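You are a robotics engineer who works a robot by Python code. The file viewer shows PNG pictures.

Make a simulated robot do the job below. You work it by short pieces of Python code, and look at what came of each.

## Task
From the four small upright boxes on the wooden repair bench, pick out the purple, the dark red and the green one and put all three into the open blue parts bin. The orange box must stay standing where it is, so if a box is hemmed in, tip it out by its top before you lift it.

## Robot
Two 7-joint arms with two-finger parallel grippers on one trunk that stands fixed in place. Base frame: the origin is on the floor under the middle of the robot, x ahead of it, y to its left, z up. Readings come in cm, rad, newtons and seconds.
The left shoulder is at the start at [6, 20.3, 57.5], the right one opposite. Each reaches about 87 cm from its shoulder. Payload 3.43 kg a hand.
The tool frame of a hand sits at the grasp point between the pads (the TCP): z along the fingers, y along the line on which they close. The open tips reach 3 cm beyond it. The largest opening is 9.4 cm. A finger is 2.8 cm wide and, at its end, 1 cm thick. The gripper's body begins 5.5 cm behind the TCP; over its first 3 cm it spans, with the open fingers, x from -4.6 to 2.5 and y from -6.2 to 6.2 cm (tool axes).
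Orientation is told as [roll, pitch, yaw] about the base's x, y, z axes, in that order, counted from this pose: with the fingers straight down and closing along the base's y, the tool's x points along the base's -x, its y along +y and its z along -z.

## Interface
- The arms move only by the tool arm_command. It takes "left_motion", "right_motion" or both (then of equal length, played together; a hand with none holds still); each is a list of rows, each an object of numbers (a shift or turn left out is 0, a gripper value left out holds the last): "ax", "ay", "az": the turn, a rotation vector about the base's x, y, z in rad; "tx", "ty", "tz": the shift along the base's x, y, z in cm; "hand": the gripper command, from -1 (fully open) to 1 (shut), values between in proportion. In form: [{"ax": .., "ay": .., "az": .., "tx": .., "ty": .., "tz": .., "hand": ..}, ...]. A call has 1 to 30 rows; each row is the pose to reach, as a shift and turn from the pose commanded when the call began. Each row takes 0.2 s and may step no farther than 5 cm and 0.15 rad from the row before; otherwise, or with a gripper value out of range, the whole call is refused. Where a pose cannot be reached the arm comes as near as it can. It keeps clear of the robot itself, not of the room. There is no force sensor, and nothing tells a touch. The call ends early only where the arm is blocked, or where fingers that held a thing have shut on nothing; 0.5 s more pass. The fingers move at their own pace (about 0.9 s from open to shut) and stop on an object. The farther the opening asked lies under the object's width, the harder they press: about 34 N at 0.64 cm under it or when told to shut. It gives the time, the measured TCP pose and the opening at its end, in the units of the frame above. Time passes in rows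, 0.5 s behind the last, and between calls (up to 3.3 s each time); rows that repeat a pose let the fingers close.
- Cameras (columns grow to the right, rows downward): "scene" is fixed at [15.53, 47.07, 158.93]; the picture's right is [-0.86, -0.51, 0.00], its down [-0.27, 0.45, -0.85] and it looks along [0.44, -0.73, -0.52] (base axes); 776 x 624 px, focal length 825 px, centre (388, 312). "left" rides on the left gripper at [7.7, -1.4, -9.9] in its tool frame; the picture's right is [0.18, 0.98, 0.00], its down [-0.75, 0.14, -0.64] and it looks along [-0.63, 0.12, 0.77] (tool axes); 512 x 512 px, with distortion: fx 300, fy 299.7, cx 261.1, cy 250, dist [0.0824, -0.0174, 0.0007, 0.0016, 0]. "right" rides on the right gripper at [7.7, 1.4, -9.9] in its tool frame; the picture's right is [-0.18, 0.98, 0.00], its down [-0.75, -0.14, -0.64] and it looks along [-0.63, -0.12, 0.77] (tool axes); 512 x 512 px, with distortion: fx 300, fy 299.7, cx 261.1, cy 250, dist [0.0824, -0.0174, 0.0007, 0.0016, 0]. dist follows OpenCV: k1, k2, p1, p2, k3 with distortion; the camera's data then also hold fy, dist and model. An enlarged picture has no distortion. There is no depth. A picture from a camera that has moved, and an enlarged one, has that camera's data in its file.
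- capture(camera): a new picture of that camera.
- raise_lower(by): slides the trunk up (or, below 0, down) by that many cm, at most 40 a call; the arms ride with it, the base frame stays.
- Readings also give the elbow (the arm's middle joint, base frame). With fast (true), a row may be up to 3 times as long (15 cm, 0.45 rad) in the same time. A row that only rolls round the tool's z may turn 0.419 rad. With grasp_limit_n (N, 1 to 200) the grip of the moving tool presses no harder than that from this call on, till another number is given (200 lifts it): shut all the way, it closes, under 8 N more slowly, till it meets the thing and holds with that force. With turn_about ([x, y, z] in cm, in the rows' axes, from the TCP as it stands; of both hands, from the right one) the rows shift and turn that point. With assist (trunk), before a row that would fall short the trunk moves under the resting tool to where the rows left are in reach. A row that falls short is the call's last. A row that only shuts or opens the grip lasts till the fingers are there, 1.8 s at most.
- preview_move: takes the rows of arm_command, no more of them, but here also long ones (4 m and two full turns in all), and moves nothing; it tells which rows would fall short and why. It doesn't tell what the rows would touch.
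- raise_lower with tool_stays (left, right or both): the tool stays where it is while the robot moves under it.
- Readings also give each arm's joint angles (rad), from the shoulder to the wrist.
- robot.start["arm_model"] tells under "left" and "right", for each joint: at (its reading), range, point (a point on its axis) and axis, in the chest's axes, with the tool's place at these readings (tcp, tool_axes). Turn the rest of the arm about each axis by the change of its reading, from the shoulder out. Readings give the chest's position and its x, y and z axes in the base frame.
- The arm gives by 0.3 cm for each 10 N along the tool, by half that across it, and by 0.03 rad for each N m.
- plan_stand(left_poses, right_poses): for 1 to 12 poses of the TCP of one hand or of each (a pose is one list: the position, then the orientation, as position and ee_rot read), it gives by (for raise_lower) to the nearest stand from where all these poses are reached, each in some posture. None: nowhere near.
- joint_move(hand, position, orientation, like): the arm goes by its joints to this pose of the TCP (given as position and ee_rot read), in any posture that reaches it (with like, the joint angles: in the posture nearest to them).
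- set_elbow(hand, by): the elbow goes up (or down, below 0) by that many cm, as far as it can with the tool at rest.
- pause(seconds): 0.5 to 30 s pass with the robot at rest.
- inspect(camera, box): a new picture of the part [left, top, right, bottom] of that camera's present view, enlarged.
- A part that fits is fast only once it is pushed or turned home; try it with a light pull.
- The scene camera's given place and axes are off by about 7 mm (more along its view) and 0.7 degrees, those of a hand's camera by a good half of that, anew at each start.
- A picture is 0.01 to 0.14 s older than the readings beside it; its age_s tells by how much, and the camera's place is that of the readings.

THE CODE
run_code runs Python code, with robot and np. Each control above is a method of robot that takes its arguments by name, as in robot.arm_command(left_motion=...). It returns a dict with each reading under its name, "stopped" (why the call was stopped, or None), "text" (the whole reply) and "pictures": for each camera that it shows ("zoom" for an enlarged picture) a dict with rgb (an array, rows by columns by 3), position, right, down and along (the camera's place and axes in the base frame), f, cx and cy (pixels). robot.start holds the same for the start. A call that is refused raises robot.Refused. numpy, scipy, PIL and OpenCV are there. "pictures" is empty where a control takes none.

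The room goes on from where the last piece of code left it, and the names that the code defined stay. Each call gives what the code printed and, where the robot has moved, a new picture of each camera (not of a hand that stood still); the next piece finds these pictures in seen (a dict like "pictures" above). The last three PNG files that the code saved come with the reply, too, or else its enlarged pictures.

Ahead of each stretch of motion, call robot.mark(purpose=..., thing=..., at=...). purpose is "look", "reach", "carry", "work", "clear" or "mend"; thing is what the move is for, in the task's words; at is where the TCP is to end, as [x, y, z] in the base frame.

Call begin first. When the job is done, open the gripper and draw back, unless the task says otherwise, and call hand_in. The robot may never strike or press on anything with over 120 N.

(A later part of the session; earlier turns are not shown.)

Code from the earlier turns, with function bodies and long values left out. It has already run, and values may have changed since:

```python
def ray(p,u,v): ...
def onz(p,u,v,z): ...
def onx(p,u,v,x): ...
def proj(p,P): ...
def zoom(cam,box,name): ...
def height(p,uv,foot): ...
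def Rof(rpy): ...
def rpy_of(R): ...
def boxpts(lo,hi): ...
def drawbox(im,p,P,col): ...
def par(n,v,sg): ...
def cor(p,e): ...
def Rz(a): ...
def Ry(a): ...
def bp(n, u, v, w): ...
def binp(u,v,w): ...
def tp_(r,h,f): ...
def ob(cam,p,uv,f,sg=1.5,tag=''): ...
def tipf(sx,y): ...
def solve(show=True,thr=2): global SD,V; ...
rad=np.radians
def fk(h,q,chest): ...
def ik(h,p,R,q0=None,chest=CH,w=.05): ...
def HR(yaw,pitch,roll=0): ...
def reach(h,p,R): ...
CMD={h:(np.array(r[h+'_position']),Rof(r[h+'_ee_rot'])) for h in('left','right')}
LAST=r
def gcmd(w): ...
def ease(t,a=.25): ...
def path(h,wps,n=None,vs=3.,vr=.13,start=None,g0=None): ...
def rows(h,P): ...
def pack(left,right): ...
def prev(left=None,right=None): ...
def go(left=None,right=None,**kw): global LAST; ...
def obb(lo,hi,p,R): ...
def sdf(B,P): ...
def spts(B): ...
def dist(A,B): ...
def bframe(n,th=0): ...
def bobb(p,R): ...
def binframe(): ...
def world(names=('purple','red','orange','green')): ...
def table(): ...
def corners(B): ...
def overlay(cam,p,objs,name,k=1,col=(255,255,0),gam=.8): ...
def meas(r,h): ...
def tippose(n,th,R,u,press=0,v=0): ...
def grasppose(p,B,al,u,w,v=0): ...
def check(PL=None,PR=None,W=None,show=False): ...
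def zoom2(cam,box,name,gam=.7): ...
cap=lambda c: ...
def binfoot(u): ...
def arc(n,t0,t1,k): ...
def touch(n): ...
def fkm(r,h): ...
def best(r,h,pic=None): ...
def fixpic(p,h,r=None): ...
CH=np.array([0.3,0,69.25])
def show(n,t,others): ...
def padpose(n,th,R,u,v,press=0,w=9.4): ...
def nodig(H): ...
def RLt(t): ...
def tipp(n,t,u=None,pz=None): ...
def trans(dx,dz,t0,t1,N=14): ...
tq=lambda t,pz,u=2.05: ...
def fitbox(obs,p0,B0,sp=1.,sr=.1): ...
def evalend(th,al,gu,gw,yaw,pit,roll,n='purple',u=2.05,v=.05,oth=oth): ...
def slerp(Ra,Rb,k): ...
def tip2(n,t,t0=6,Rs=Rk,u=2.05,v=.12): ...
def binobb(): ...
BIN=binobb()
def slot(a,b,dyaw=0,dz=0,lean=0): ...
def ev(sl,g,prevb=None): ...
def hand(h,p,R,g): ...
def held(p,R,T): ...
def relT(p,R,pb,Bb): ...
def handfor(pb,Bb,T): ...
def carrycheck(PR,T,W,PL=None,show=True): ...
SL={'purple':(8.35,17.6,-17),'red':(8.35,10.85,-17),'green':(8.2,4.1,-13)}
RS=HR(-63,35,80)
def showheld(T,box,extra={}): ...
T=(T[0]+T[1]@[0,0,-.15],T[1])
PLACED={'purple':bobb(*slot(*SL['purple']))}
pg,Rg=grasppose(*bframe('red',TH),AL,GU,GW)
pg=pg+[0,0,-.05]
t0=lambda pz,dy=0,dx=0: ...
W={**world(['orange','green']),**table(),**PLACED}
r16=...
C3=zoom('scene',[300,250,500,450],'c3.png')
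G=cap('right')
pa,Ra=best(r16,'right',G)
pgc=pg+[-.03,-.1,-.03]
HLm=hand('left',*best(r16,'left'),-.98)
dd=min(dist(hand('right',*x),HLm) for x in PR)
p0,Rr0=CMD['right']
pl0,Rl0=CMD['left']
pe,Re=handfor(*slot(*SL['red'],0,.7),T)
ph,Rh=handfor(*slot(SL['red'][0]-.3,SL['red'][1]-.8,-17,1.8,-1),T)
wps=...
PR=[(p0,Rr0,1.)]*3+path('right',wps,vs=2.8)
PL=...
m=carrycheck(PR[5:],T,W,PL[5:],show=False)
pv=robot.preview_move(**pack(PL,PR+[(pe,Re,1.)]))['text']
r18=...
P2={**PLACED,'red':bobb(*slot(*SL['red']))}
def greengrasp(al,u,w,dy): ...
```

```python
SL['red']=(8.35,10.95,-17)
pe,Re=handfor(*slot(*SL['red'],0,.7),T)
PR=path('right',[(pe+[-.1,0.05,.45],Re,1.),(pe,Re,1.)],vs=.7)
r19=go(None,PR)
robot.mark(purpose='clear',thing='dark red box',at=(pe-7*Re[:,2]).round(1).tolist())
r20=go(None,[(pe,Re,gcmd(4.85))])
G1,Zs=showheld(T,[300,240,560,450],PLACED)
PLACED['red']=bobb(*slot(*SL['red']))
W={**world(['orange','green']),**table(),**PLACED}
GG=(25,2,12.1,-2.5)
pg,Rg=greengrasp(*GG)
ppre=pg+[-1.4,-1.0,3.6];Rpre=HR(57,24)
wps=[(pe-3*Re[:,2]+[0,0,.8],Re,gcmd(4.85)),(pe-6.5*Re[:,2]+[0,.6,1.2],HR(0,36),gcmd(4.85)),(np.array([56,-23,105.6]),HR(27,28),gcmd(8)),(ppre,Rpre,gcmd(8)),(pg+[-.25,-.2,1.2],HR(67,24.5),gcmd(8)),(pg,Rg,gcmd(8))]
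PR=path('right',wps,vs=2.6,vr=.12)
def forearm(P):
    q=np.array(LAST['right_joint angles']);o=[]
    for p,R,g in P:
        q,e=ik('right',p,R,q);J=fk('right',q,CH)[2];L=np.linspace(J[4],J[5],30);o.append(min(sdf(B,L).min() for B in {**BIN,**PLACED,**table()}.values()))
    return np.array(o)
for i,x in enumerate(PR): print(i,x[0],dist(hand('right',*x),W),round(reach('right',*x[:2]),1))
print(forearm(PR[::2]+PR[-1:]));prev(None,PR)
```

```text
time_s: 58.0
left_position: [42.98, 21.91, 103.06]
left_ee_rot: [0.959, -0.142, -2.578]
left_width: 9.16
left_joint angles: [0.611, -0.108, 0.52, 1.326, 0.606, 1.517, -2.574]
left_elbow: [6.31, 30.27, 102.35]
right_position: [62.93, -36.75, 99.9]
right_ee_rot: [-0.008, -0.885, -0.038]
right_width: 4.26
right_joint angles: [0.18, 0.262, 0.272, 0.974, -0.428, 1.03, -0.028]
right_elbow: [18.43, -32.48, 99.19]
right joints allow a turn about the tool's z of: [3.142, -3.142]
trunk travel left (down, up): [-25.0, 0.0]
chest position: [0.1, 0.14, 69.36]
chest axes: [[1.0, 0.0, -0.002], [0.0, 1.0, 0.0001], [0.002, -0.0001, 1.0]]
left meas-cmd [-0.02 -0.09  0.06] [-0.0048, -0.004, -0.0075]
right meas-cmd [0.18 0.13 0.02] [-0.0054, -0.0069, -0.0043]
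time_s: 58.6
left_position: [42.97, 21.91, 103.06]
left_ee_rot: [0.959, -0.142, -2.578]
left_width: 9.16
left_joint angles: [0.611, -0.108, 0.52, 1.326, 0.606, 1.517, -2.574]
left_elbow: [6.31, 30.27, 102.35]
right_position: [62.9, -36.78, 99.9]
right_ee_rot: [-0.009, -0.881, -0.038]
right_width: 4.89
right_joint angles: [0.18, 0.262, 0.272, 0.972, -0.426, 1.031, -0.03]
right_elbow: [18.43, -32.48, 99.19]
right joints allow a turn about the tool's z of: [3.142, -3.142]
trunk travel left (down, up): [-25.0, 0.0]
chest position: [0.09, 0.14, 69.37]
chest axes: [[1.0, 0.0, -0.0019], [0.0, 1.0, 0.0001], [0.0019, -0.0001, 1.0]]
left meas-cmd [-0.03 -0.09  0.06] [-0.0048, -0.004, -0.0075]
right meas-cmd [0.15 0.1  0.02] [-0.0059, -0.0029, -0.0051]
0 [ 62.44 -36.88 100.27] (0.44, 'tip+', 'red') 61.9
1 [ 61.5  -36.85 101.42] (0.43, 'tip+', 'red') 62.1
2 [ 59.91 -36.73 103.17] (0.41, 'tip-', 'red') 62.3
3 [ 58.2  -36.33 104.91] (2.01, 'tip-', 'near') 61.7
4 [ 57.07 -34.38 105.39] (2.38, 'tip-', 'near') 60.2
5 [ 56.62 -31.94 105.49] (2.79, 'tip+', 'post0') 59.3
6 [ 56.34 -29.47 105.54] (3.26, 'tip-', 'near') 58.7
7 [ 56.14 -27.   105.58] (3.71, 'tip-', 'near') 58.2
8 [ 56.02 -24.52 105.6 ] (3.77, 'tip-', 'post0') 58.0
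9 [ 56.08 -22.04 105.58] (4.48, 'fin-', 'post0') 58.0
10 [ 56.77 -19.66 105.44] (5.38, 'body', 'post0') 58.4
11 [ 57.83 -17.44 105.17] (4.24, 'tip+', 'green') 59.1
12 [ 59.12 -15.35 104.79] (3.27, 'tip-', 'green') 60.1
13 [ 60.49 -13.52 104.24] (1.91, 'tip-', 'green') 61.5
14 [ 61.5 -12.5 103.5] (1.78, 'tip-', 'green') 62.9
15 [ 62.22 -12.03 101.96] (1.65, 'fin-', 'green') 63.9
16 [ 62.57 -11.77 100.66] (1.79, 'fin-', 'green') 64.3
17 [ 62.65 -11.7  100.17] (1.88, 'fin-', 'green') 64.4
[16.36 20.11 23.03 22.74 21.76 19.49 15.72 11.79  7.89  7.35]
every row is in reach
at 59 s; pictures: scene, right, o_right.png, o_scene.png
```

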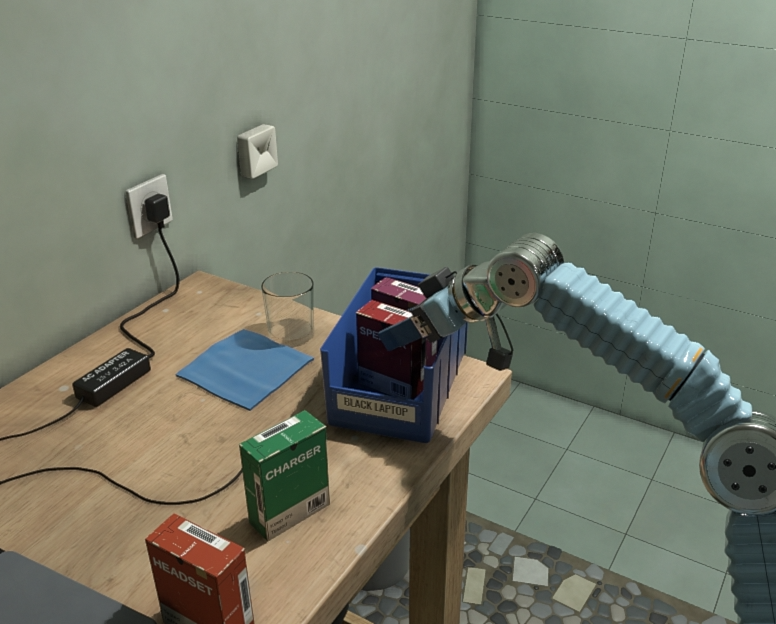

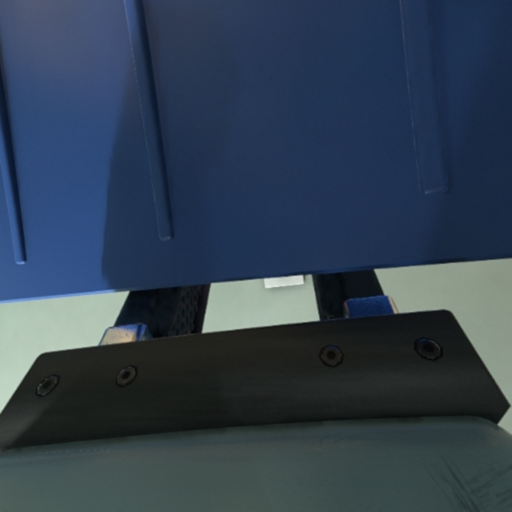

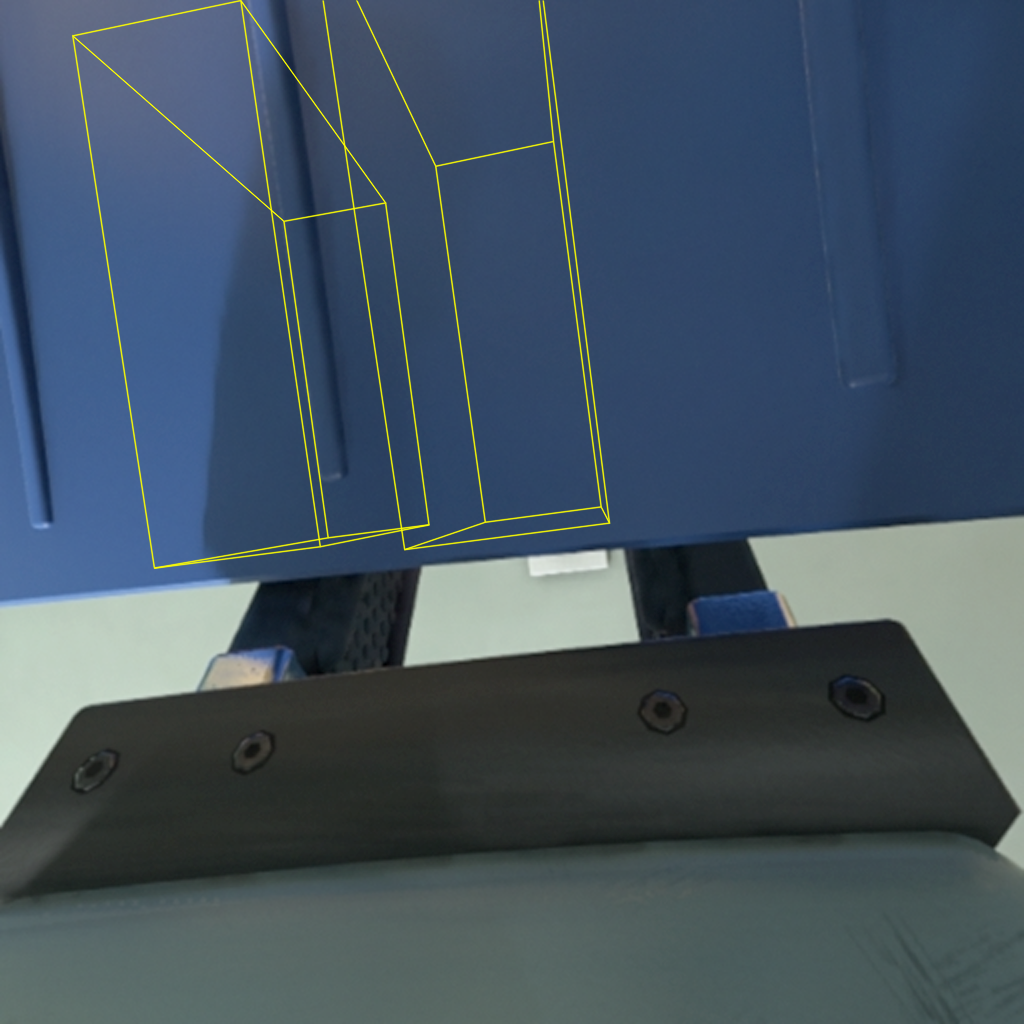

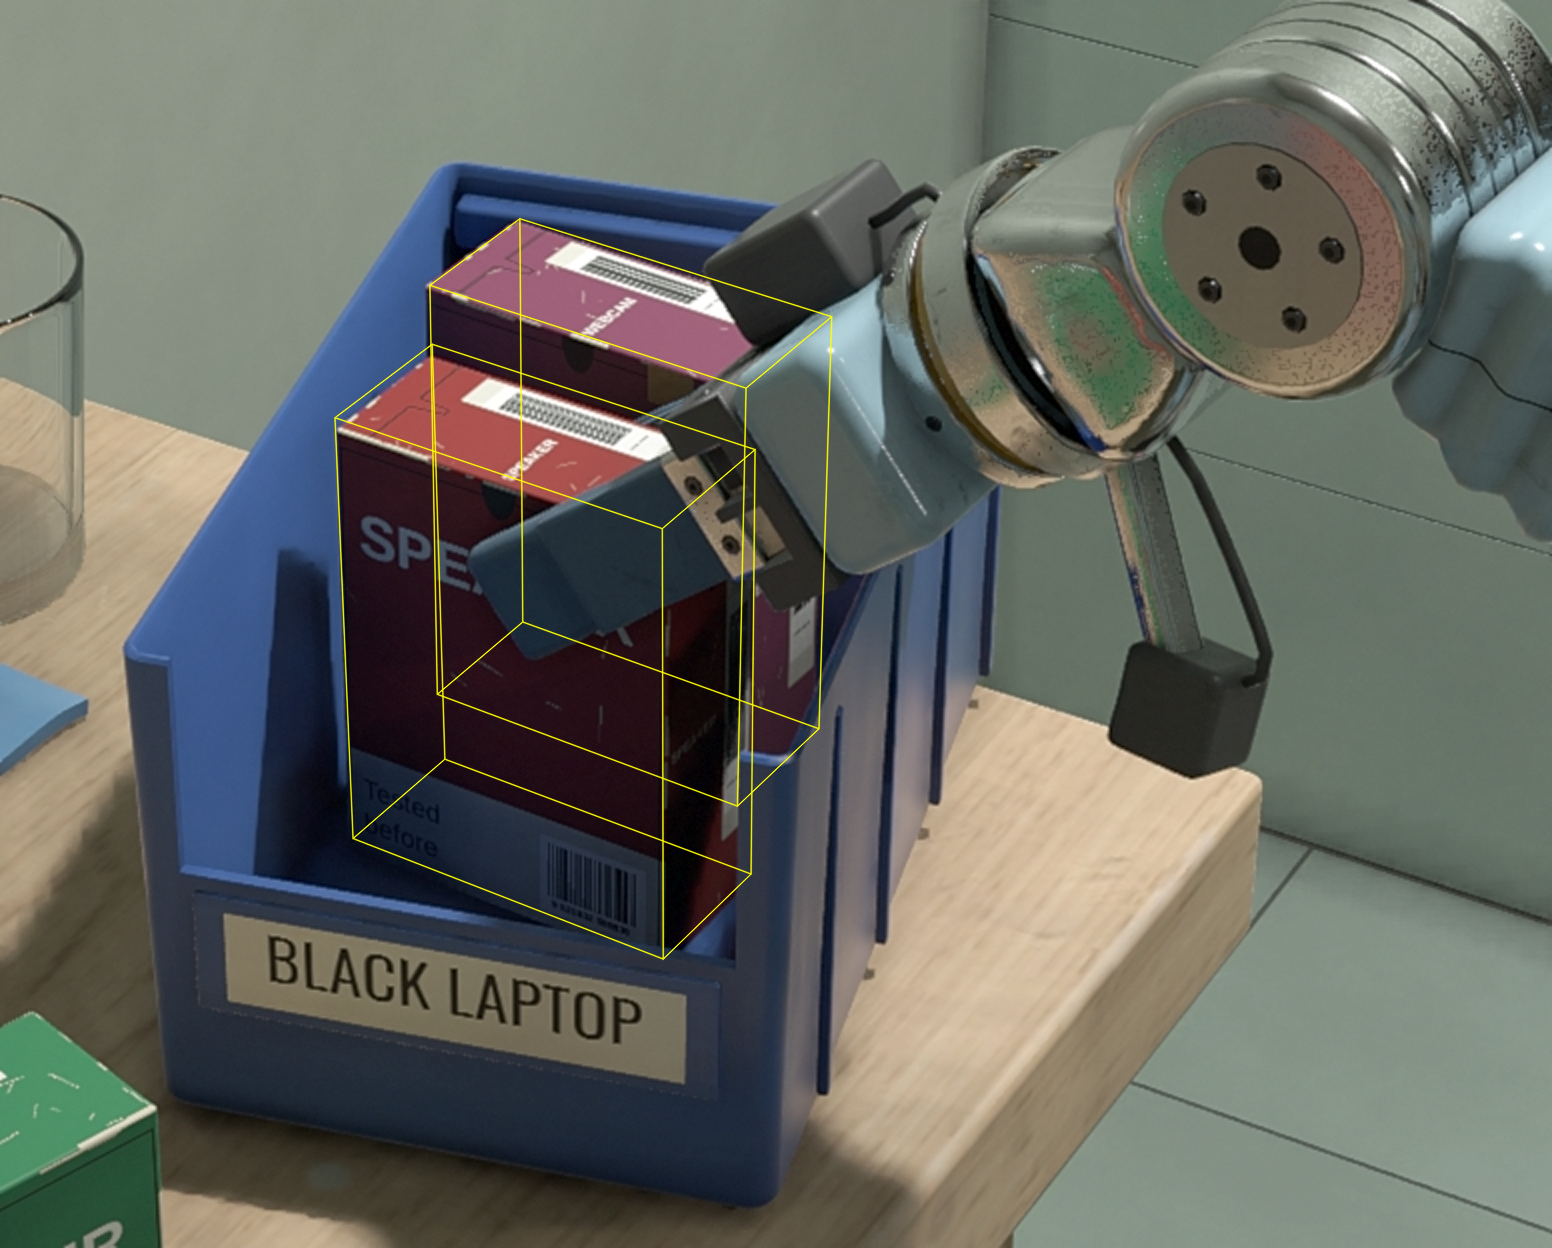

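```python
robot.mark(purpose='reach',thing='green box',at=pg.round(1).tolist())
r21=go(None,PR)
if r21['stopped'] is None and np.linalg.norm(np.array(r21['right_position'])-pg)<.45:
    r22=go(None,[(pg,Rg,1.)])
TG=relT(pg,Rg,*bframe('green'))
R_=HR(0,GG[0]);TG=relT(np.array([GG[1],0,GG[2]]),R_,np.zeros(3),np.eye(3))
G1,Zs=showheld(TG,[200,260,560,550],PLACED)
```

```text
time_s: 62.7
left_position: [42.97, 21.94, 103.05]
left_ee_rot: [0.959, -0.142, -2.578]
left_width: 9.16
left_joint angles: [0.611, -0.108, 0.52, 1.328, 0.606, 1.518, -2.576]
left_elbow: [6.31, 30.27, 102.35]
right_position: [62.8, -11.76, 100.15]
right_ee_rot: [0.003, -1.138, 1.22]
right_width: 7.87
right_joint angles: [0.115, 0.597, 0.543, 0.702, 0.304, 1.353, -1.012]
right_elbow: [27.89, -29.89, 94.47]
right joints allow a turn about the tool's z of: [4.189, -2.094]
trunk travel left (down, up): [-25.0, 0.0]
chest position: [0.12, 0.16, 69.37]
chest axes: [[1.0, 0.0, -0.0023], [0.0, 1.0, -0.0002], [0.0023, 0.0002, 1.0]]
left meas-cmd [-0.03 -0.06  0.05] [-0.0048, -0.004, -0.0075]
right meas-cmd [ 0.15 -0.06 -0.02] [0.0038, -0.0, 0.0001]
time_s: 63.8
left_position: [42.97, 21.95, 103.05]
left_ee_rot: [0.959, -0.142, -2.578]
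left_width: 9.16
left_joint angles: [0.611, -0.108, 0.52, 1.328, 0.606, 1.518, -2.576]
left_elbow: [6.31, 30.27, 102.35]
right_position: [62.73, -11.73, 100.25]
right_ee_rot: [0.012, -1.136, 1.213]
right_width: 4.29
right_joint angles: [0.113, 0.6, 0.541, 0.691, 0.302, 1.361, -1.007]
right_elbow: [28.03, -29.81, 94.33]
right joints allow a turn about the tool's z of: [4.189, -2.094]
trunk travel left (down, up): [-25.0, 0.0]
chest position: [0.11, 0.17, 69.37]
chest axes: [[1.0, 0.0, -0.0021], [0.0, 1.0, -0.0003], [0.0021, 0.0003, 1.0]]
left meas-cmd [-0.03 -0.05  0.05] [-0.0048, -0.004, -0.0075]
right meas-cmd [ 0.08 -0.03  0.08] [0.0032, 0.0042, 0.0013]
at 64 s; pictures: scene, right, o_right.png, o_scene.png
```

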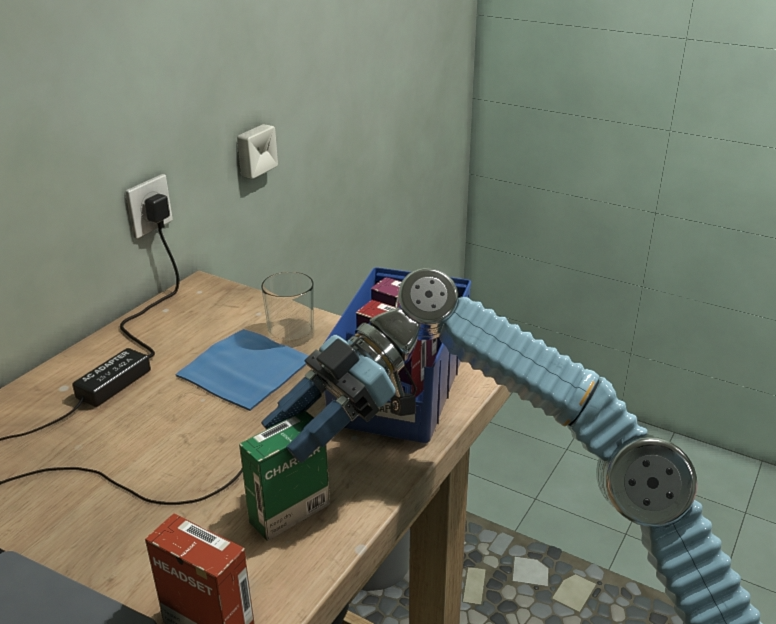

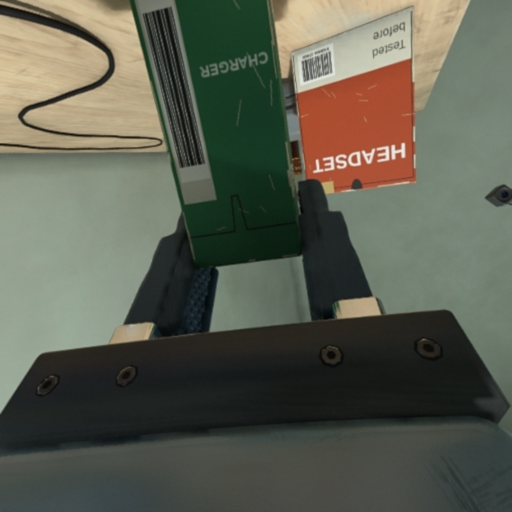

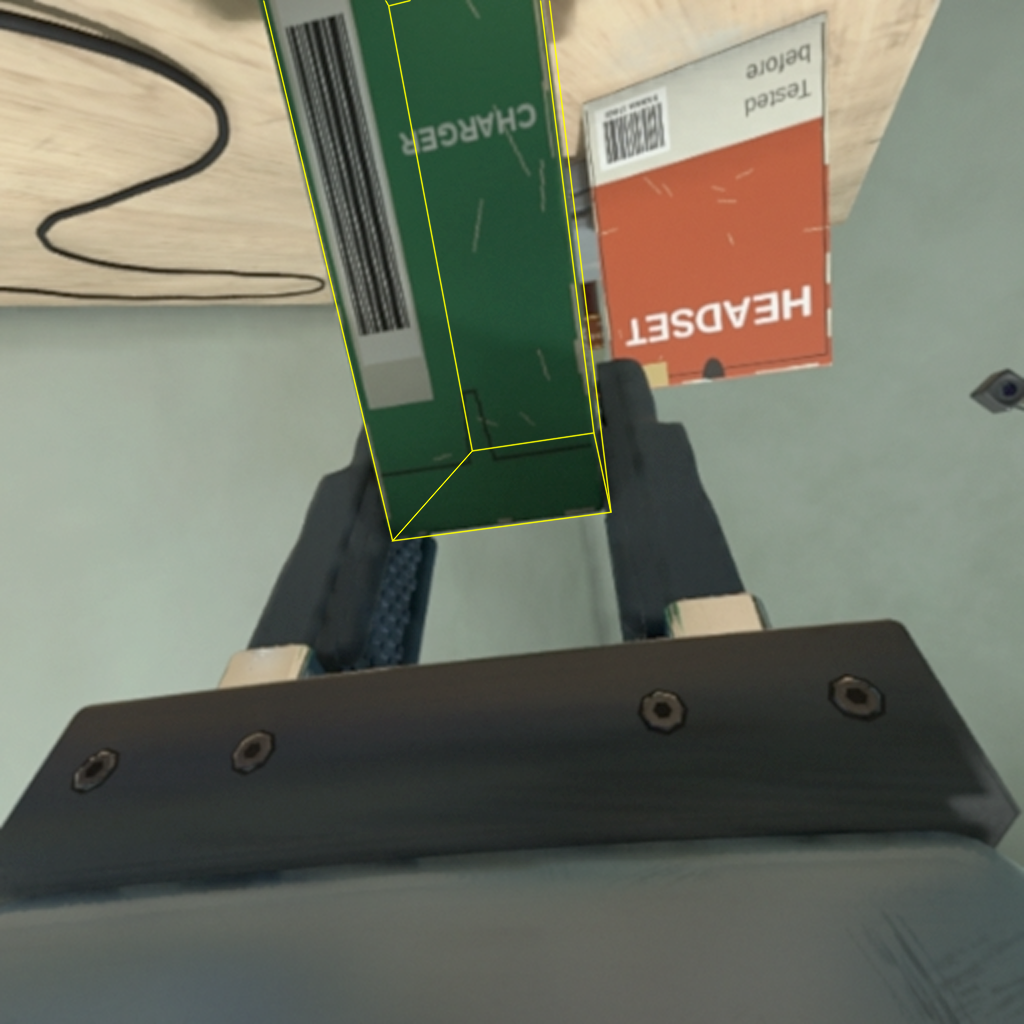

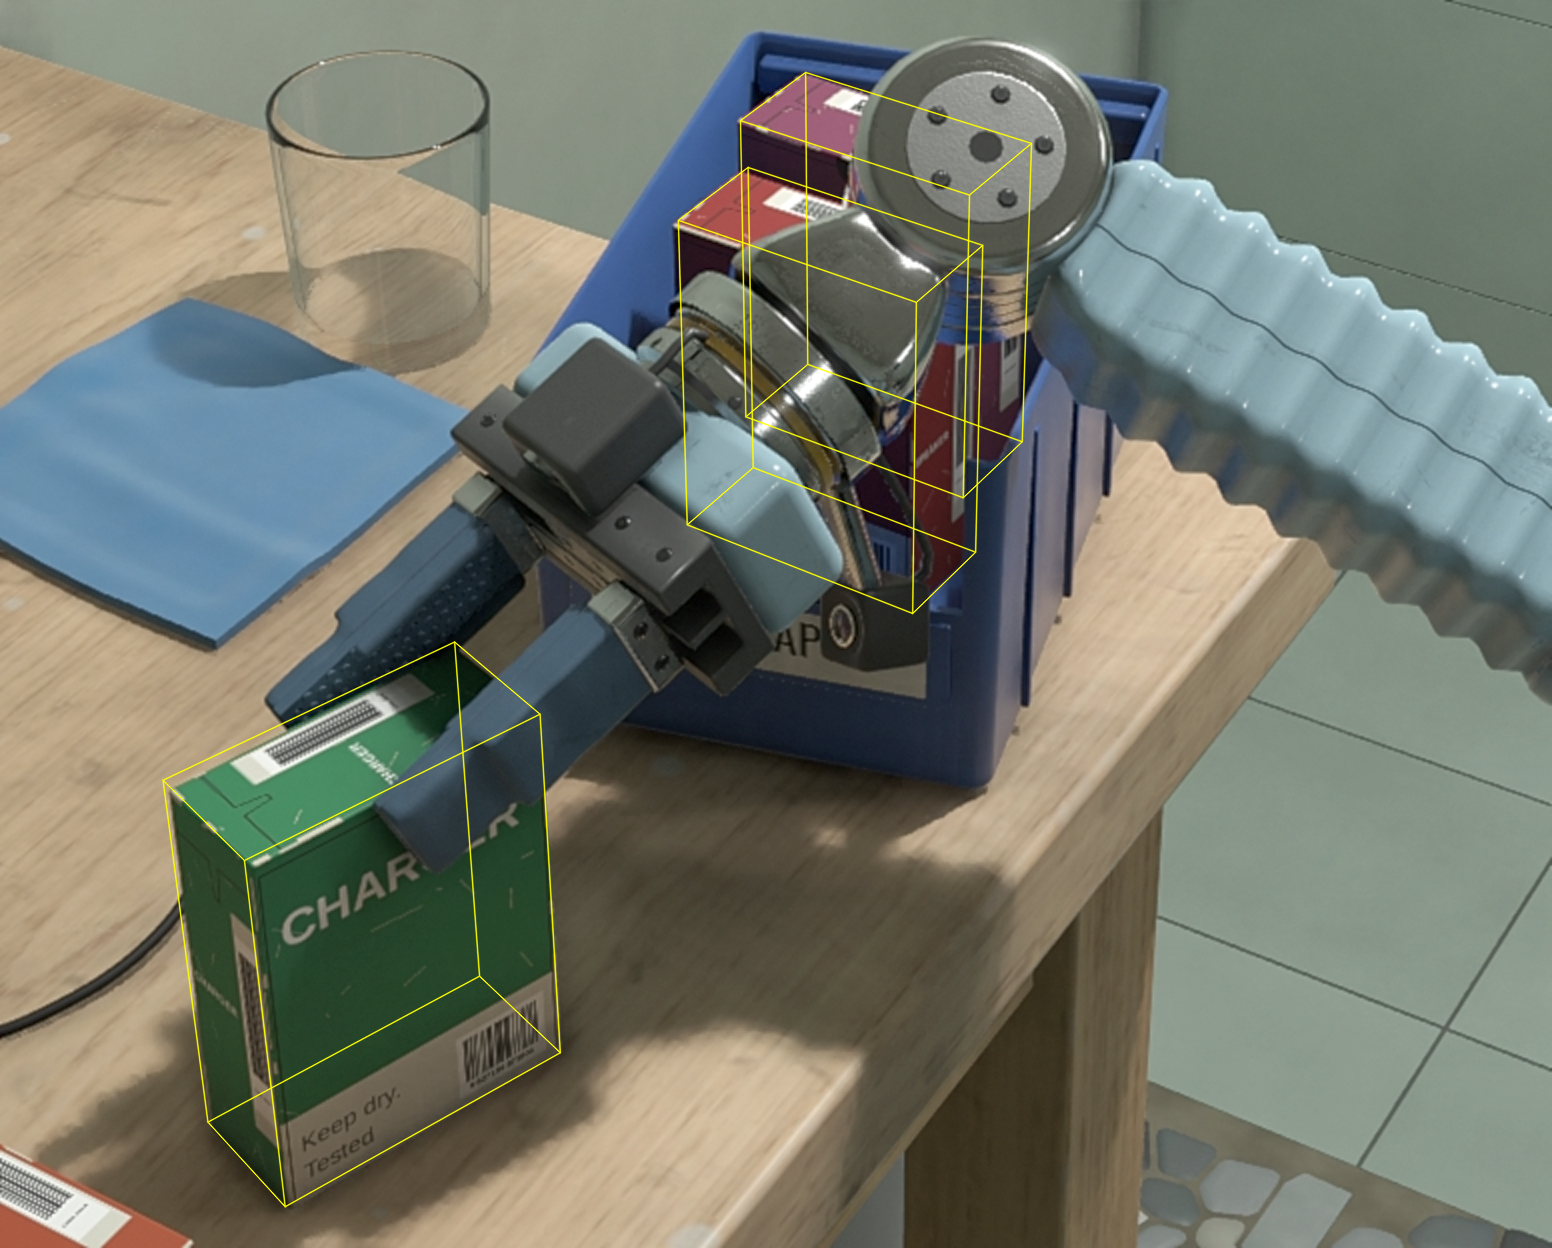

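```python
W={**world(['orange']),**table(),**PLACED}
SL['green']=(7.9,4.0,-13)
pe,Re=handfor(*slot(*SL['green'],0,3),TG)
ph,Rh=handfor(*slot(7.6,4.3,-12,8.0,1),TG)
wps=[(pg+[-.6,-.3,2.2],HR(63,25),1.),(np.array([59.8,-15.5,106.3]),HR(38,25),1.),(np.array([59.0,-22.5,108.4]),HR(12,25.5),1.),(ph,Rh,1.)]
PR=path('right',wps,vs=2.6,vr=.11)
m=carrycheck(PR,TG,W);m=carrycheck(PR[2:],TG,W,show=False);print(m,pe,ph)
pv=robot.preview_move(**pack(None,PR+[(pe,Re,1.)]))['text'];print(pv)
if m[0][0]>1.1 and m[1][0]>1.5 and 'every row is in reach' in pv:
    robot.mark(purpose='carry',thing='green box',at=pe.round(1).tolist())
    r23=go(None,PR)
    G1,Zs=showheld(TG,[280,240,540,450],PLACED)
```

```text
0 [ 62.56 -11.73 100.58] (0.41, 'box', 'table') (1.9, 'cam', 'post0') (27.99, 'box', 'tip+') (13.57, 'tip+', 'orange') 64.3
1 [ 62.26 -11.87 101.75] (1.58, 'box', 'table') (1.92, 'cam', 'post0') (28.03, 'box', 'tip+') (13.57, 'tip+', 'orange') 64.0
2 [ 61.75 -12.24 103.06] (2.89, 'box', 'table') (2.73, 'cam', 'post0') (28.39, 'box', 'tip+') (13.57, 'tip+', 'orange') 63.2
3 [ 61.15 -12.89 104.15] (3.98, 'box', 'table') (4.2, 'cam', 'post0') (29.07, 'box', 'tip+') (13.57, 'tip+', 'orange') 62.3
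4 [ 60.55 -13.75 105.07] (4.89, 'box', 'table') (5.69, 'cam', 'post0') (29.81, 'tip+', 'tip+') (13.57, 'tip+', 'orange') 61.5
5 [ 60.05 -14.75 105.83] (5.66, 'box', 'table') (6.73, 'cam', 'post0') (30.65, 'tip+', 'tip+') (13.57, 'tip+', 'orange') 60.8
6 [ 59.72 -15.83 106.48] (6.31, 'box', 'table') (7.38, 'cam', 'post0') (31.69, 'fin+', 'tip+') (13.57, 'tip+', 'orange') 60.2
7 [ 59.48 -17.01 107.05] (6.88, 'box', 'table') (7.73, 'body', 'post0') (32.75, 'fin+', 'tip+') (13.57, 'tip+', 'orange') 59.8
8 [ 59.28 -18.35 107.57] (6.28, 'box', 'lip') (7.73, 'body', 'post0') (33.77, 'body', 'tip+') (13.57, 'tip+', 'orange') 59.5
9 [ 59.11 -19.95 108.02] (5.03, 'box', 'lip') (7.87, 'body', 'post0') (34.69, 'body', 'tip+') (13.57, 'tip+', 'orange') 59.4
10 [ 59.   -22.08 108.37] (3.07, 'box', 'lip') (7.66, 'fin-', 'post0') (36.14, 'body', 'tip+') (13.57, 'tip+', 'orange') 59.4
11 [ 59.21 -24.49 108.51] (1.37, 'box', 'lip') (7.37, 'fin-', 'post0') (38.11, 'body', 'tip+') (13.57, 'tip+', 'orange') 59.7
12 [ 59.79 -26.84 108.59] (1.44, 'box', 'lip') (7.53, 'tip-', 'red') (40.16, 'body', 'tip+') (13.57, 'tip+', 'orange') 60.2
13 [ 60.5  -29.03 108.64] (1.53, 'box', 'lip') (6.29, 'tip-', 'red') (42.12, 'body', 'tip+') (13.57, 'tip+', 'orange') 60.9
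14 [ 60.97 -30.41 108.65] (1.69, 'box', 'lip') (5.82, 'tip-', 'red') (43.39, 'body', 'tip+') (13.57, 'tip+', 'orange') 61.4
15 [ 61.13 -30.86 108.65] (1.75, 'box', 'far') (5.73, 'tip-', 'red') (43.82, 'body', 'tip+') (13.57, 'tip+', 'orange') 61.6
[(1.37, 'box', 'lip'), (2.73, 'cam', 'post0'), (28.39, 'box', 'tip+'), (13.57, 'tip+', 'orange'), 63.2] [ 61.78 -30.45 100.88] [ 61.13 -30.86 108.65]
every row is in reach
time_s: 67.4
left_position: [42.97, 21.91, 103.06]
left_ee_rot: [0.959, -0.142, -2.578]
left_width: 9.16
left_joint angles: [0.611, -0.108, 0.52, 1.326, 0.606, 1.517, -2.574]
left_elbow: [6.31, 30.27, 102.35]
right_position: [61.11, -30.74, 108.45]
right_ee_rot: [-0.014, -1.12, 0.057]
right_width: 4.29
right_joint angles: [-0.04, 0.171, 0.161, 0.997, -0.393, 0.892, -0.026]
right_elbow: [15.42, -30.76, 100.87]
right joints allow a turn about the tool's z of: [3.142, -2.967]
trunk travel left (down, up): [-25.0, 0.0]
chest position: [0.09, 0.15, 69.37]
chest axes: [[1.0, 0.0, -0.0019], [0.0, 1.0, 0.0001], [0.0019, -0.0001, 1.0]]
left meas-cmd [-0.03 -0.09  0.06] [-0.0048, -0.004, -0.0075]
right meas-cmd [-0.02  0.12 -0.2 ] [-0.006, -0.0033, -0.003]
at 67 s; pictures: scene, right, o_right.png, o_scene.png
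```

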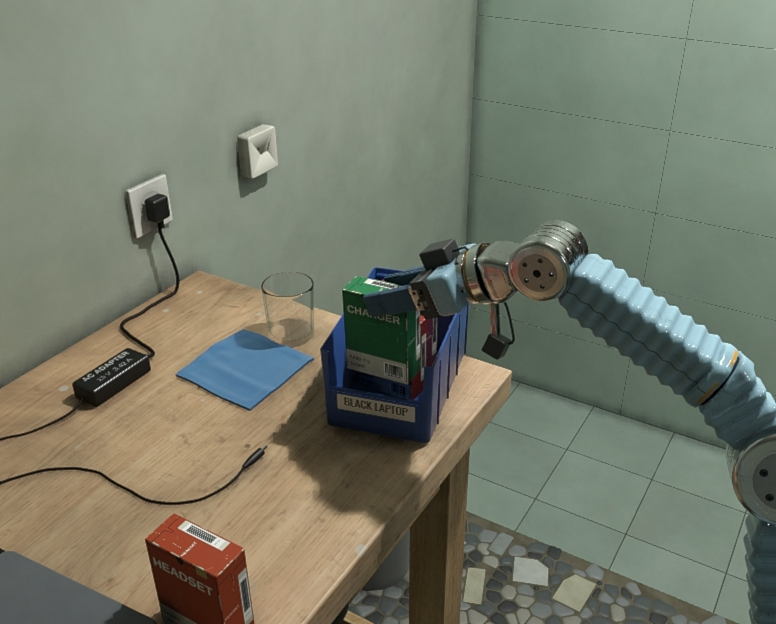

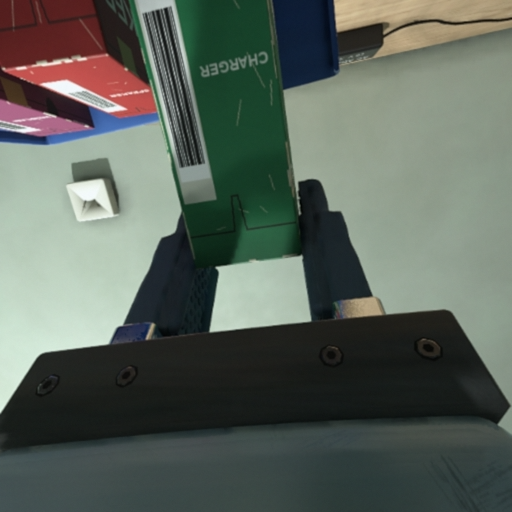

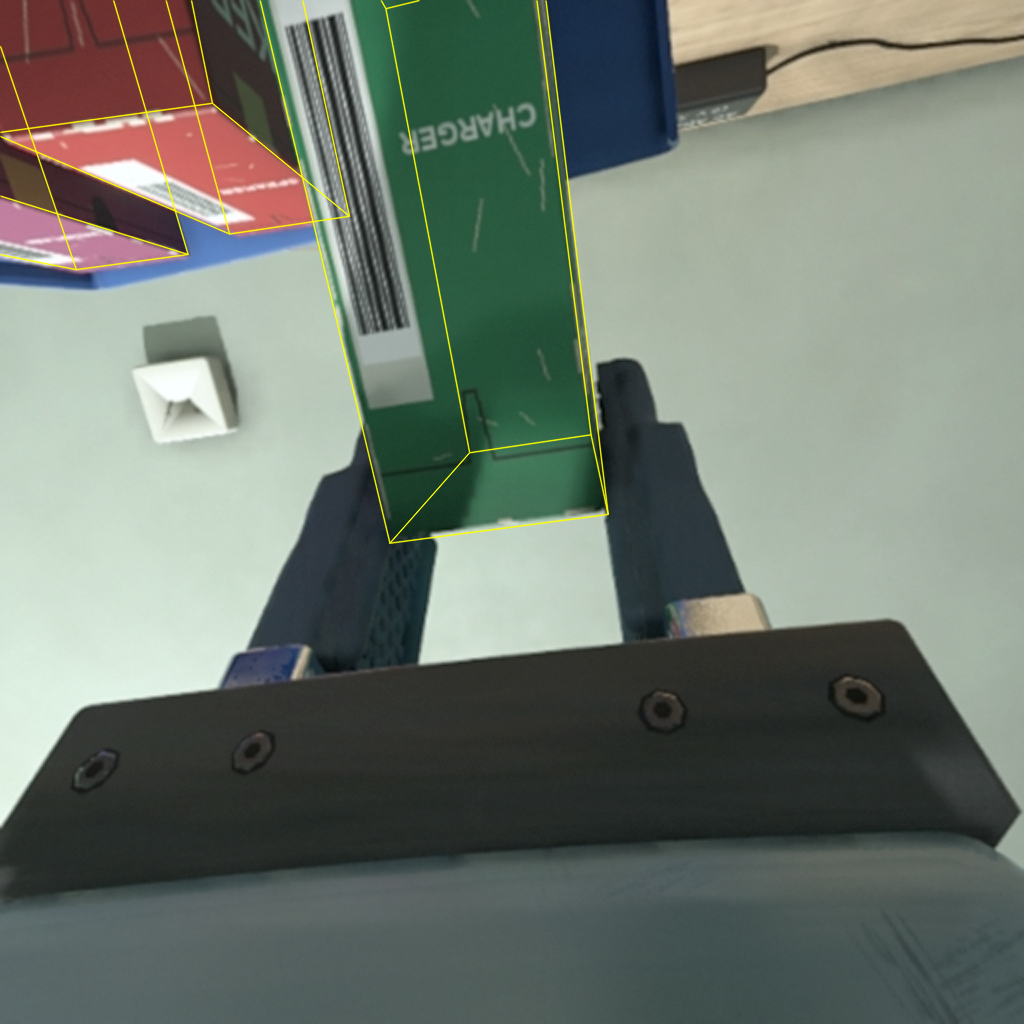

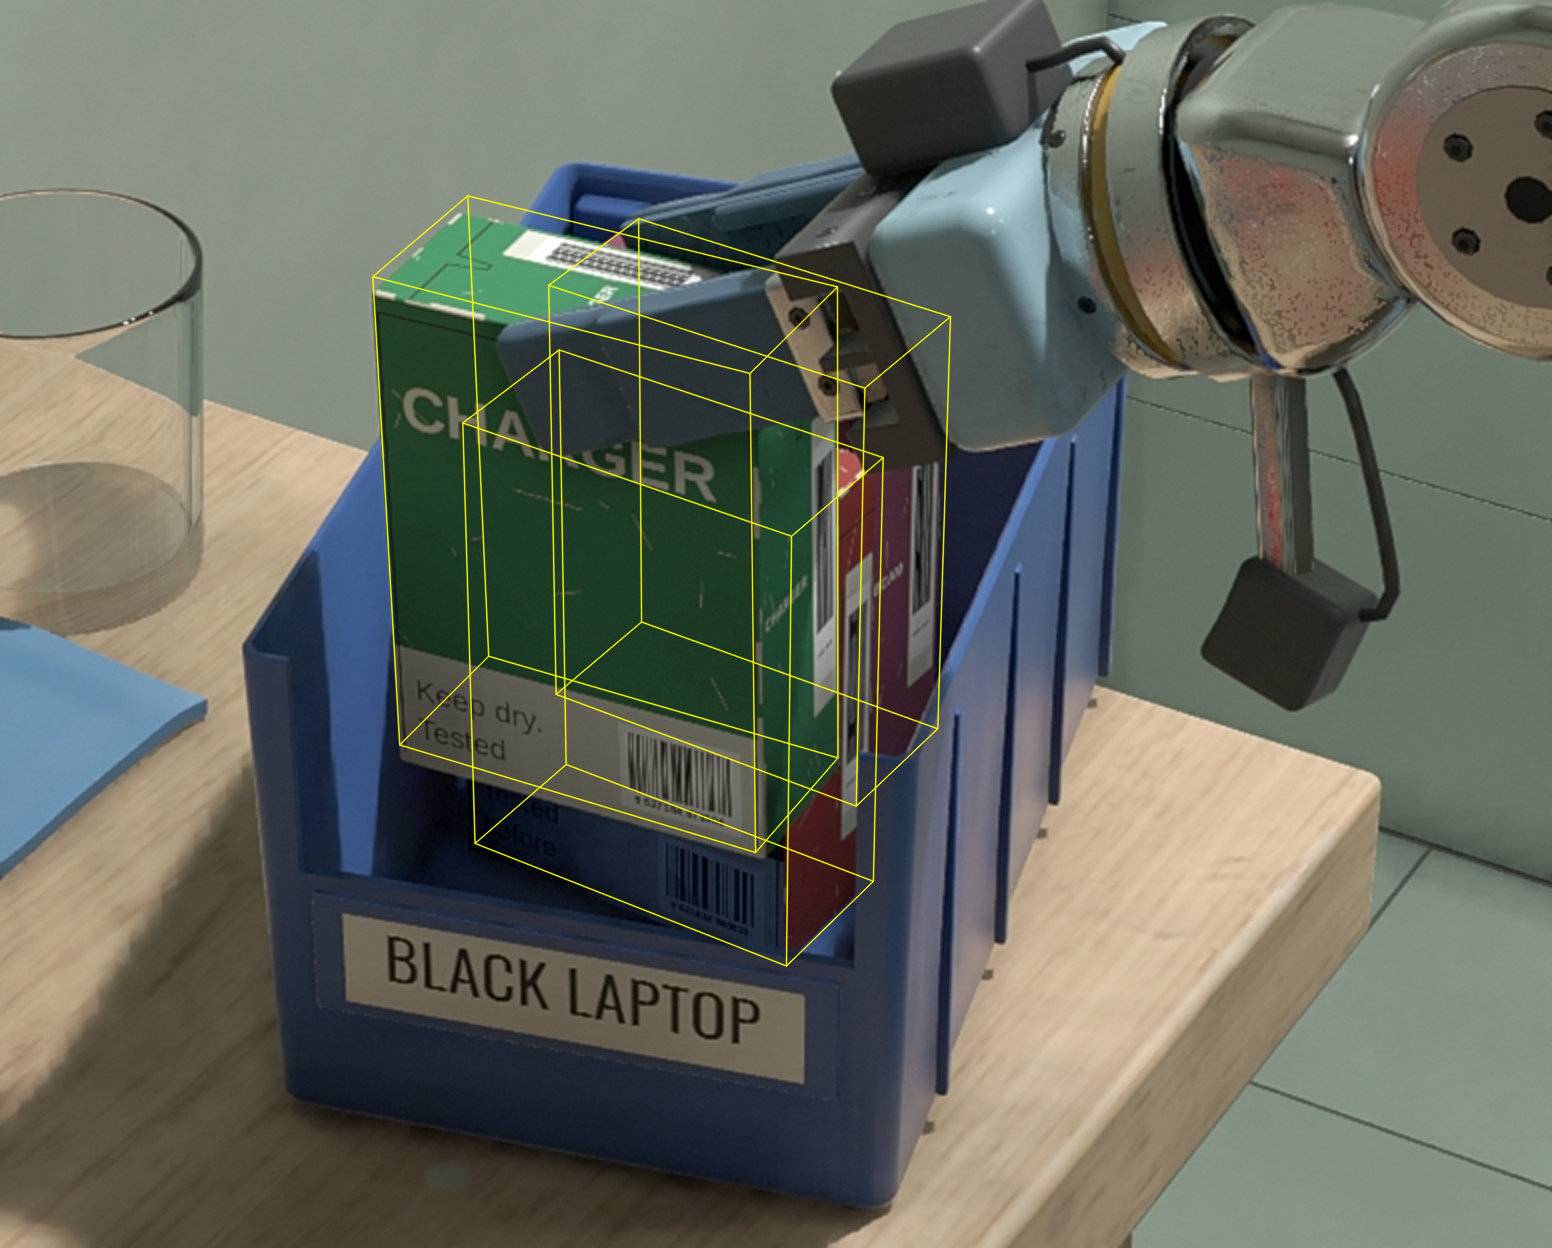

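```python
SL['green']=(7.9,4.08,-13)
pe,Re=handfor(*slot(*SL['green'],.05,3),TG)
PR=path('right',[(*handfor(*slot(7.8,4.15,-13,3,2.3),TG),1.),(pe+[0,0,.5],Re,1.)],vs=1.5)+[(pe+[0,0,.2],Re,1.),(pe,Re,1.)]
m=carrycheck(PR,TG,{**BIN,**PLACED},show=False);print(m,dist(hand('right',pe,Re,gcmd(4.85)),PLACED))
if m[0][0]>.5 and m[1][0]>.5:
    r24=go(None,PR)
    if r24['stopped'] is None and np.linalg.norm(np.array(r24['right_position'])-pe)<.4:
        robot.mark(purpose='clear',thing='green box',at=[44,-28,105])
        r25=go(None,[(pe,Re,gcmd(4.85))])
    G1,Zs=showheld(TG,[280,240,540,450],PLACED)
```

```text
[(0.66, 'box', 'lip'), (0.67, 'fin-', 'red'), (43.12, 'body', 'tip+'), (46.24, 'tip+', 'post0'), 61.4] (0.39, 'fin-', 'red')
time_s: 69.7
left_position: [42.97, 21.92, 103.06]
left_ee_rot: [0.959, -0.142, -2.578]
left_width: 9.16
left_joint angles: [0.611, -0.108, 0.52, 1.326, 0.606, 1.517, -2.574]
left_elbow: [6.31, 30.27, 102.35]
right_position: [61.74, -30.43, 100.87]
right_ee_rot: [-0.01, -1.09, 0.04]
right_width: 4.29
right_joint angles: [-0.002, 0.096, 0.119, 1.321, -0.41, 0.663, 0.044]
right_elbow: [12.84, -31.49, 101.73]
right joints allow a turn about the tool's z of: [2.967, -3.142]
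trunk travel left (down, up): [-25.0, 0.0]
chest position: [0.08, 0.15, 69.37]
chest axes: [[1.0, 0.0, -0.0017], [0.0, 1.0, 0.0], [0.0017, 0.0, 1.0]]
left meas-cmd [-0.03 -0.08  0.06] [-0.0048, -0.004, -0.0075]
right meas-cmd [-0.06  0.09 -0.06] [-0.0044, -0.0081, 0.0012]
time_s: 70.4
left_position: [42.98, 21.92, 103.05]
left_ee_rot: [0.959, -0.142, -2.578]
left_width: 9.16
left_joint angles: [0.611, -0.106, 0.52, 1.326, 0.606, 1.517, -2.574]
left_elbow: [6.31, 30.27, 102.35]
right_position: [61.87, -30.51, 100.89]
right_ee_rot: [0.008, -1.083, 0.023]
right_width: 4.92
right_joint angles: [0.0, 0.101, 0.12, 1.312, -0.4, 0.672, 0.042]
right_elbow: [12.83, -31.63, 101.12]
right joints allow a turn about the tool's z of: [2.967, -3.142]
trunk travel left (down, up): [-25.0, 0.0]
chest position: [0.09, 0.15, 69.37]
chest axes: [[1.0, 0.0, -0.0018], [0.0, 1.0, 0.0], [0.0018, 0.0, 1.0]]
left meas-cmd [-0.02 -0.08  0.05] [-0.0048, -0.004, -0.0075]
right meas-cmd [ 0.07  0.01 -0.04] [0.0038, -0.0008, 0.0001]
at 70 s; pictures: scene, right, o_right.png, o_scene.png
```

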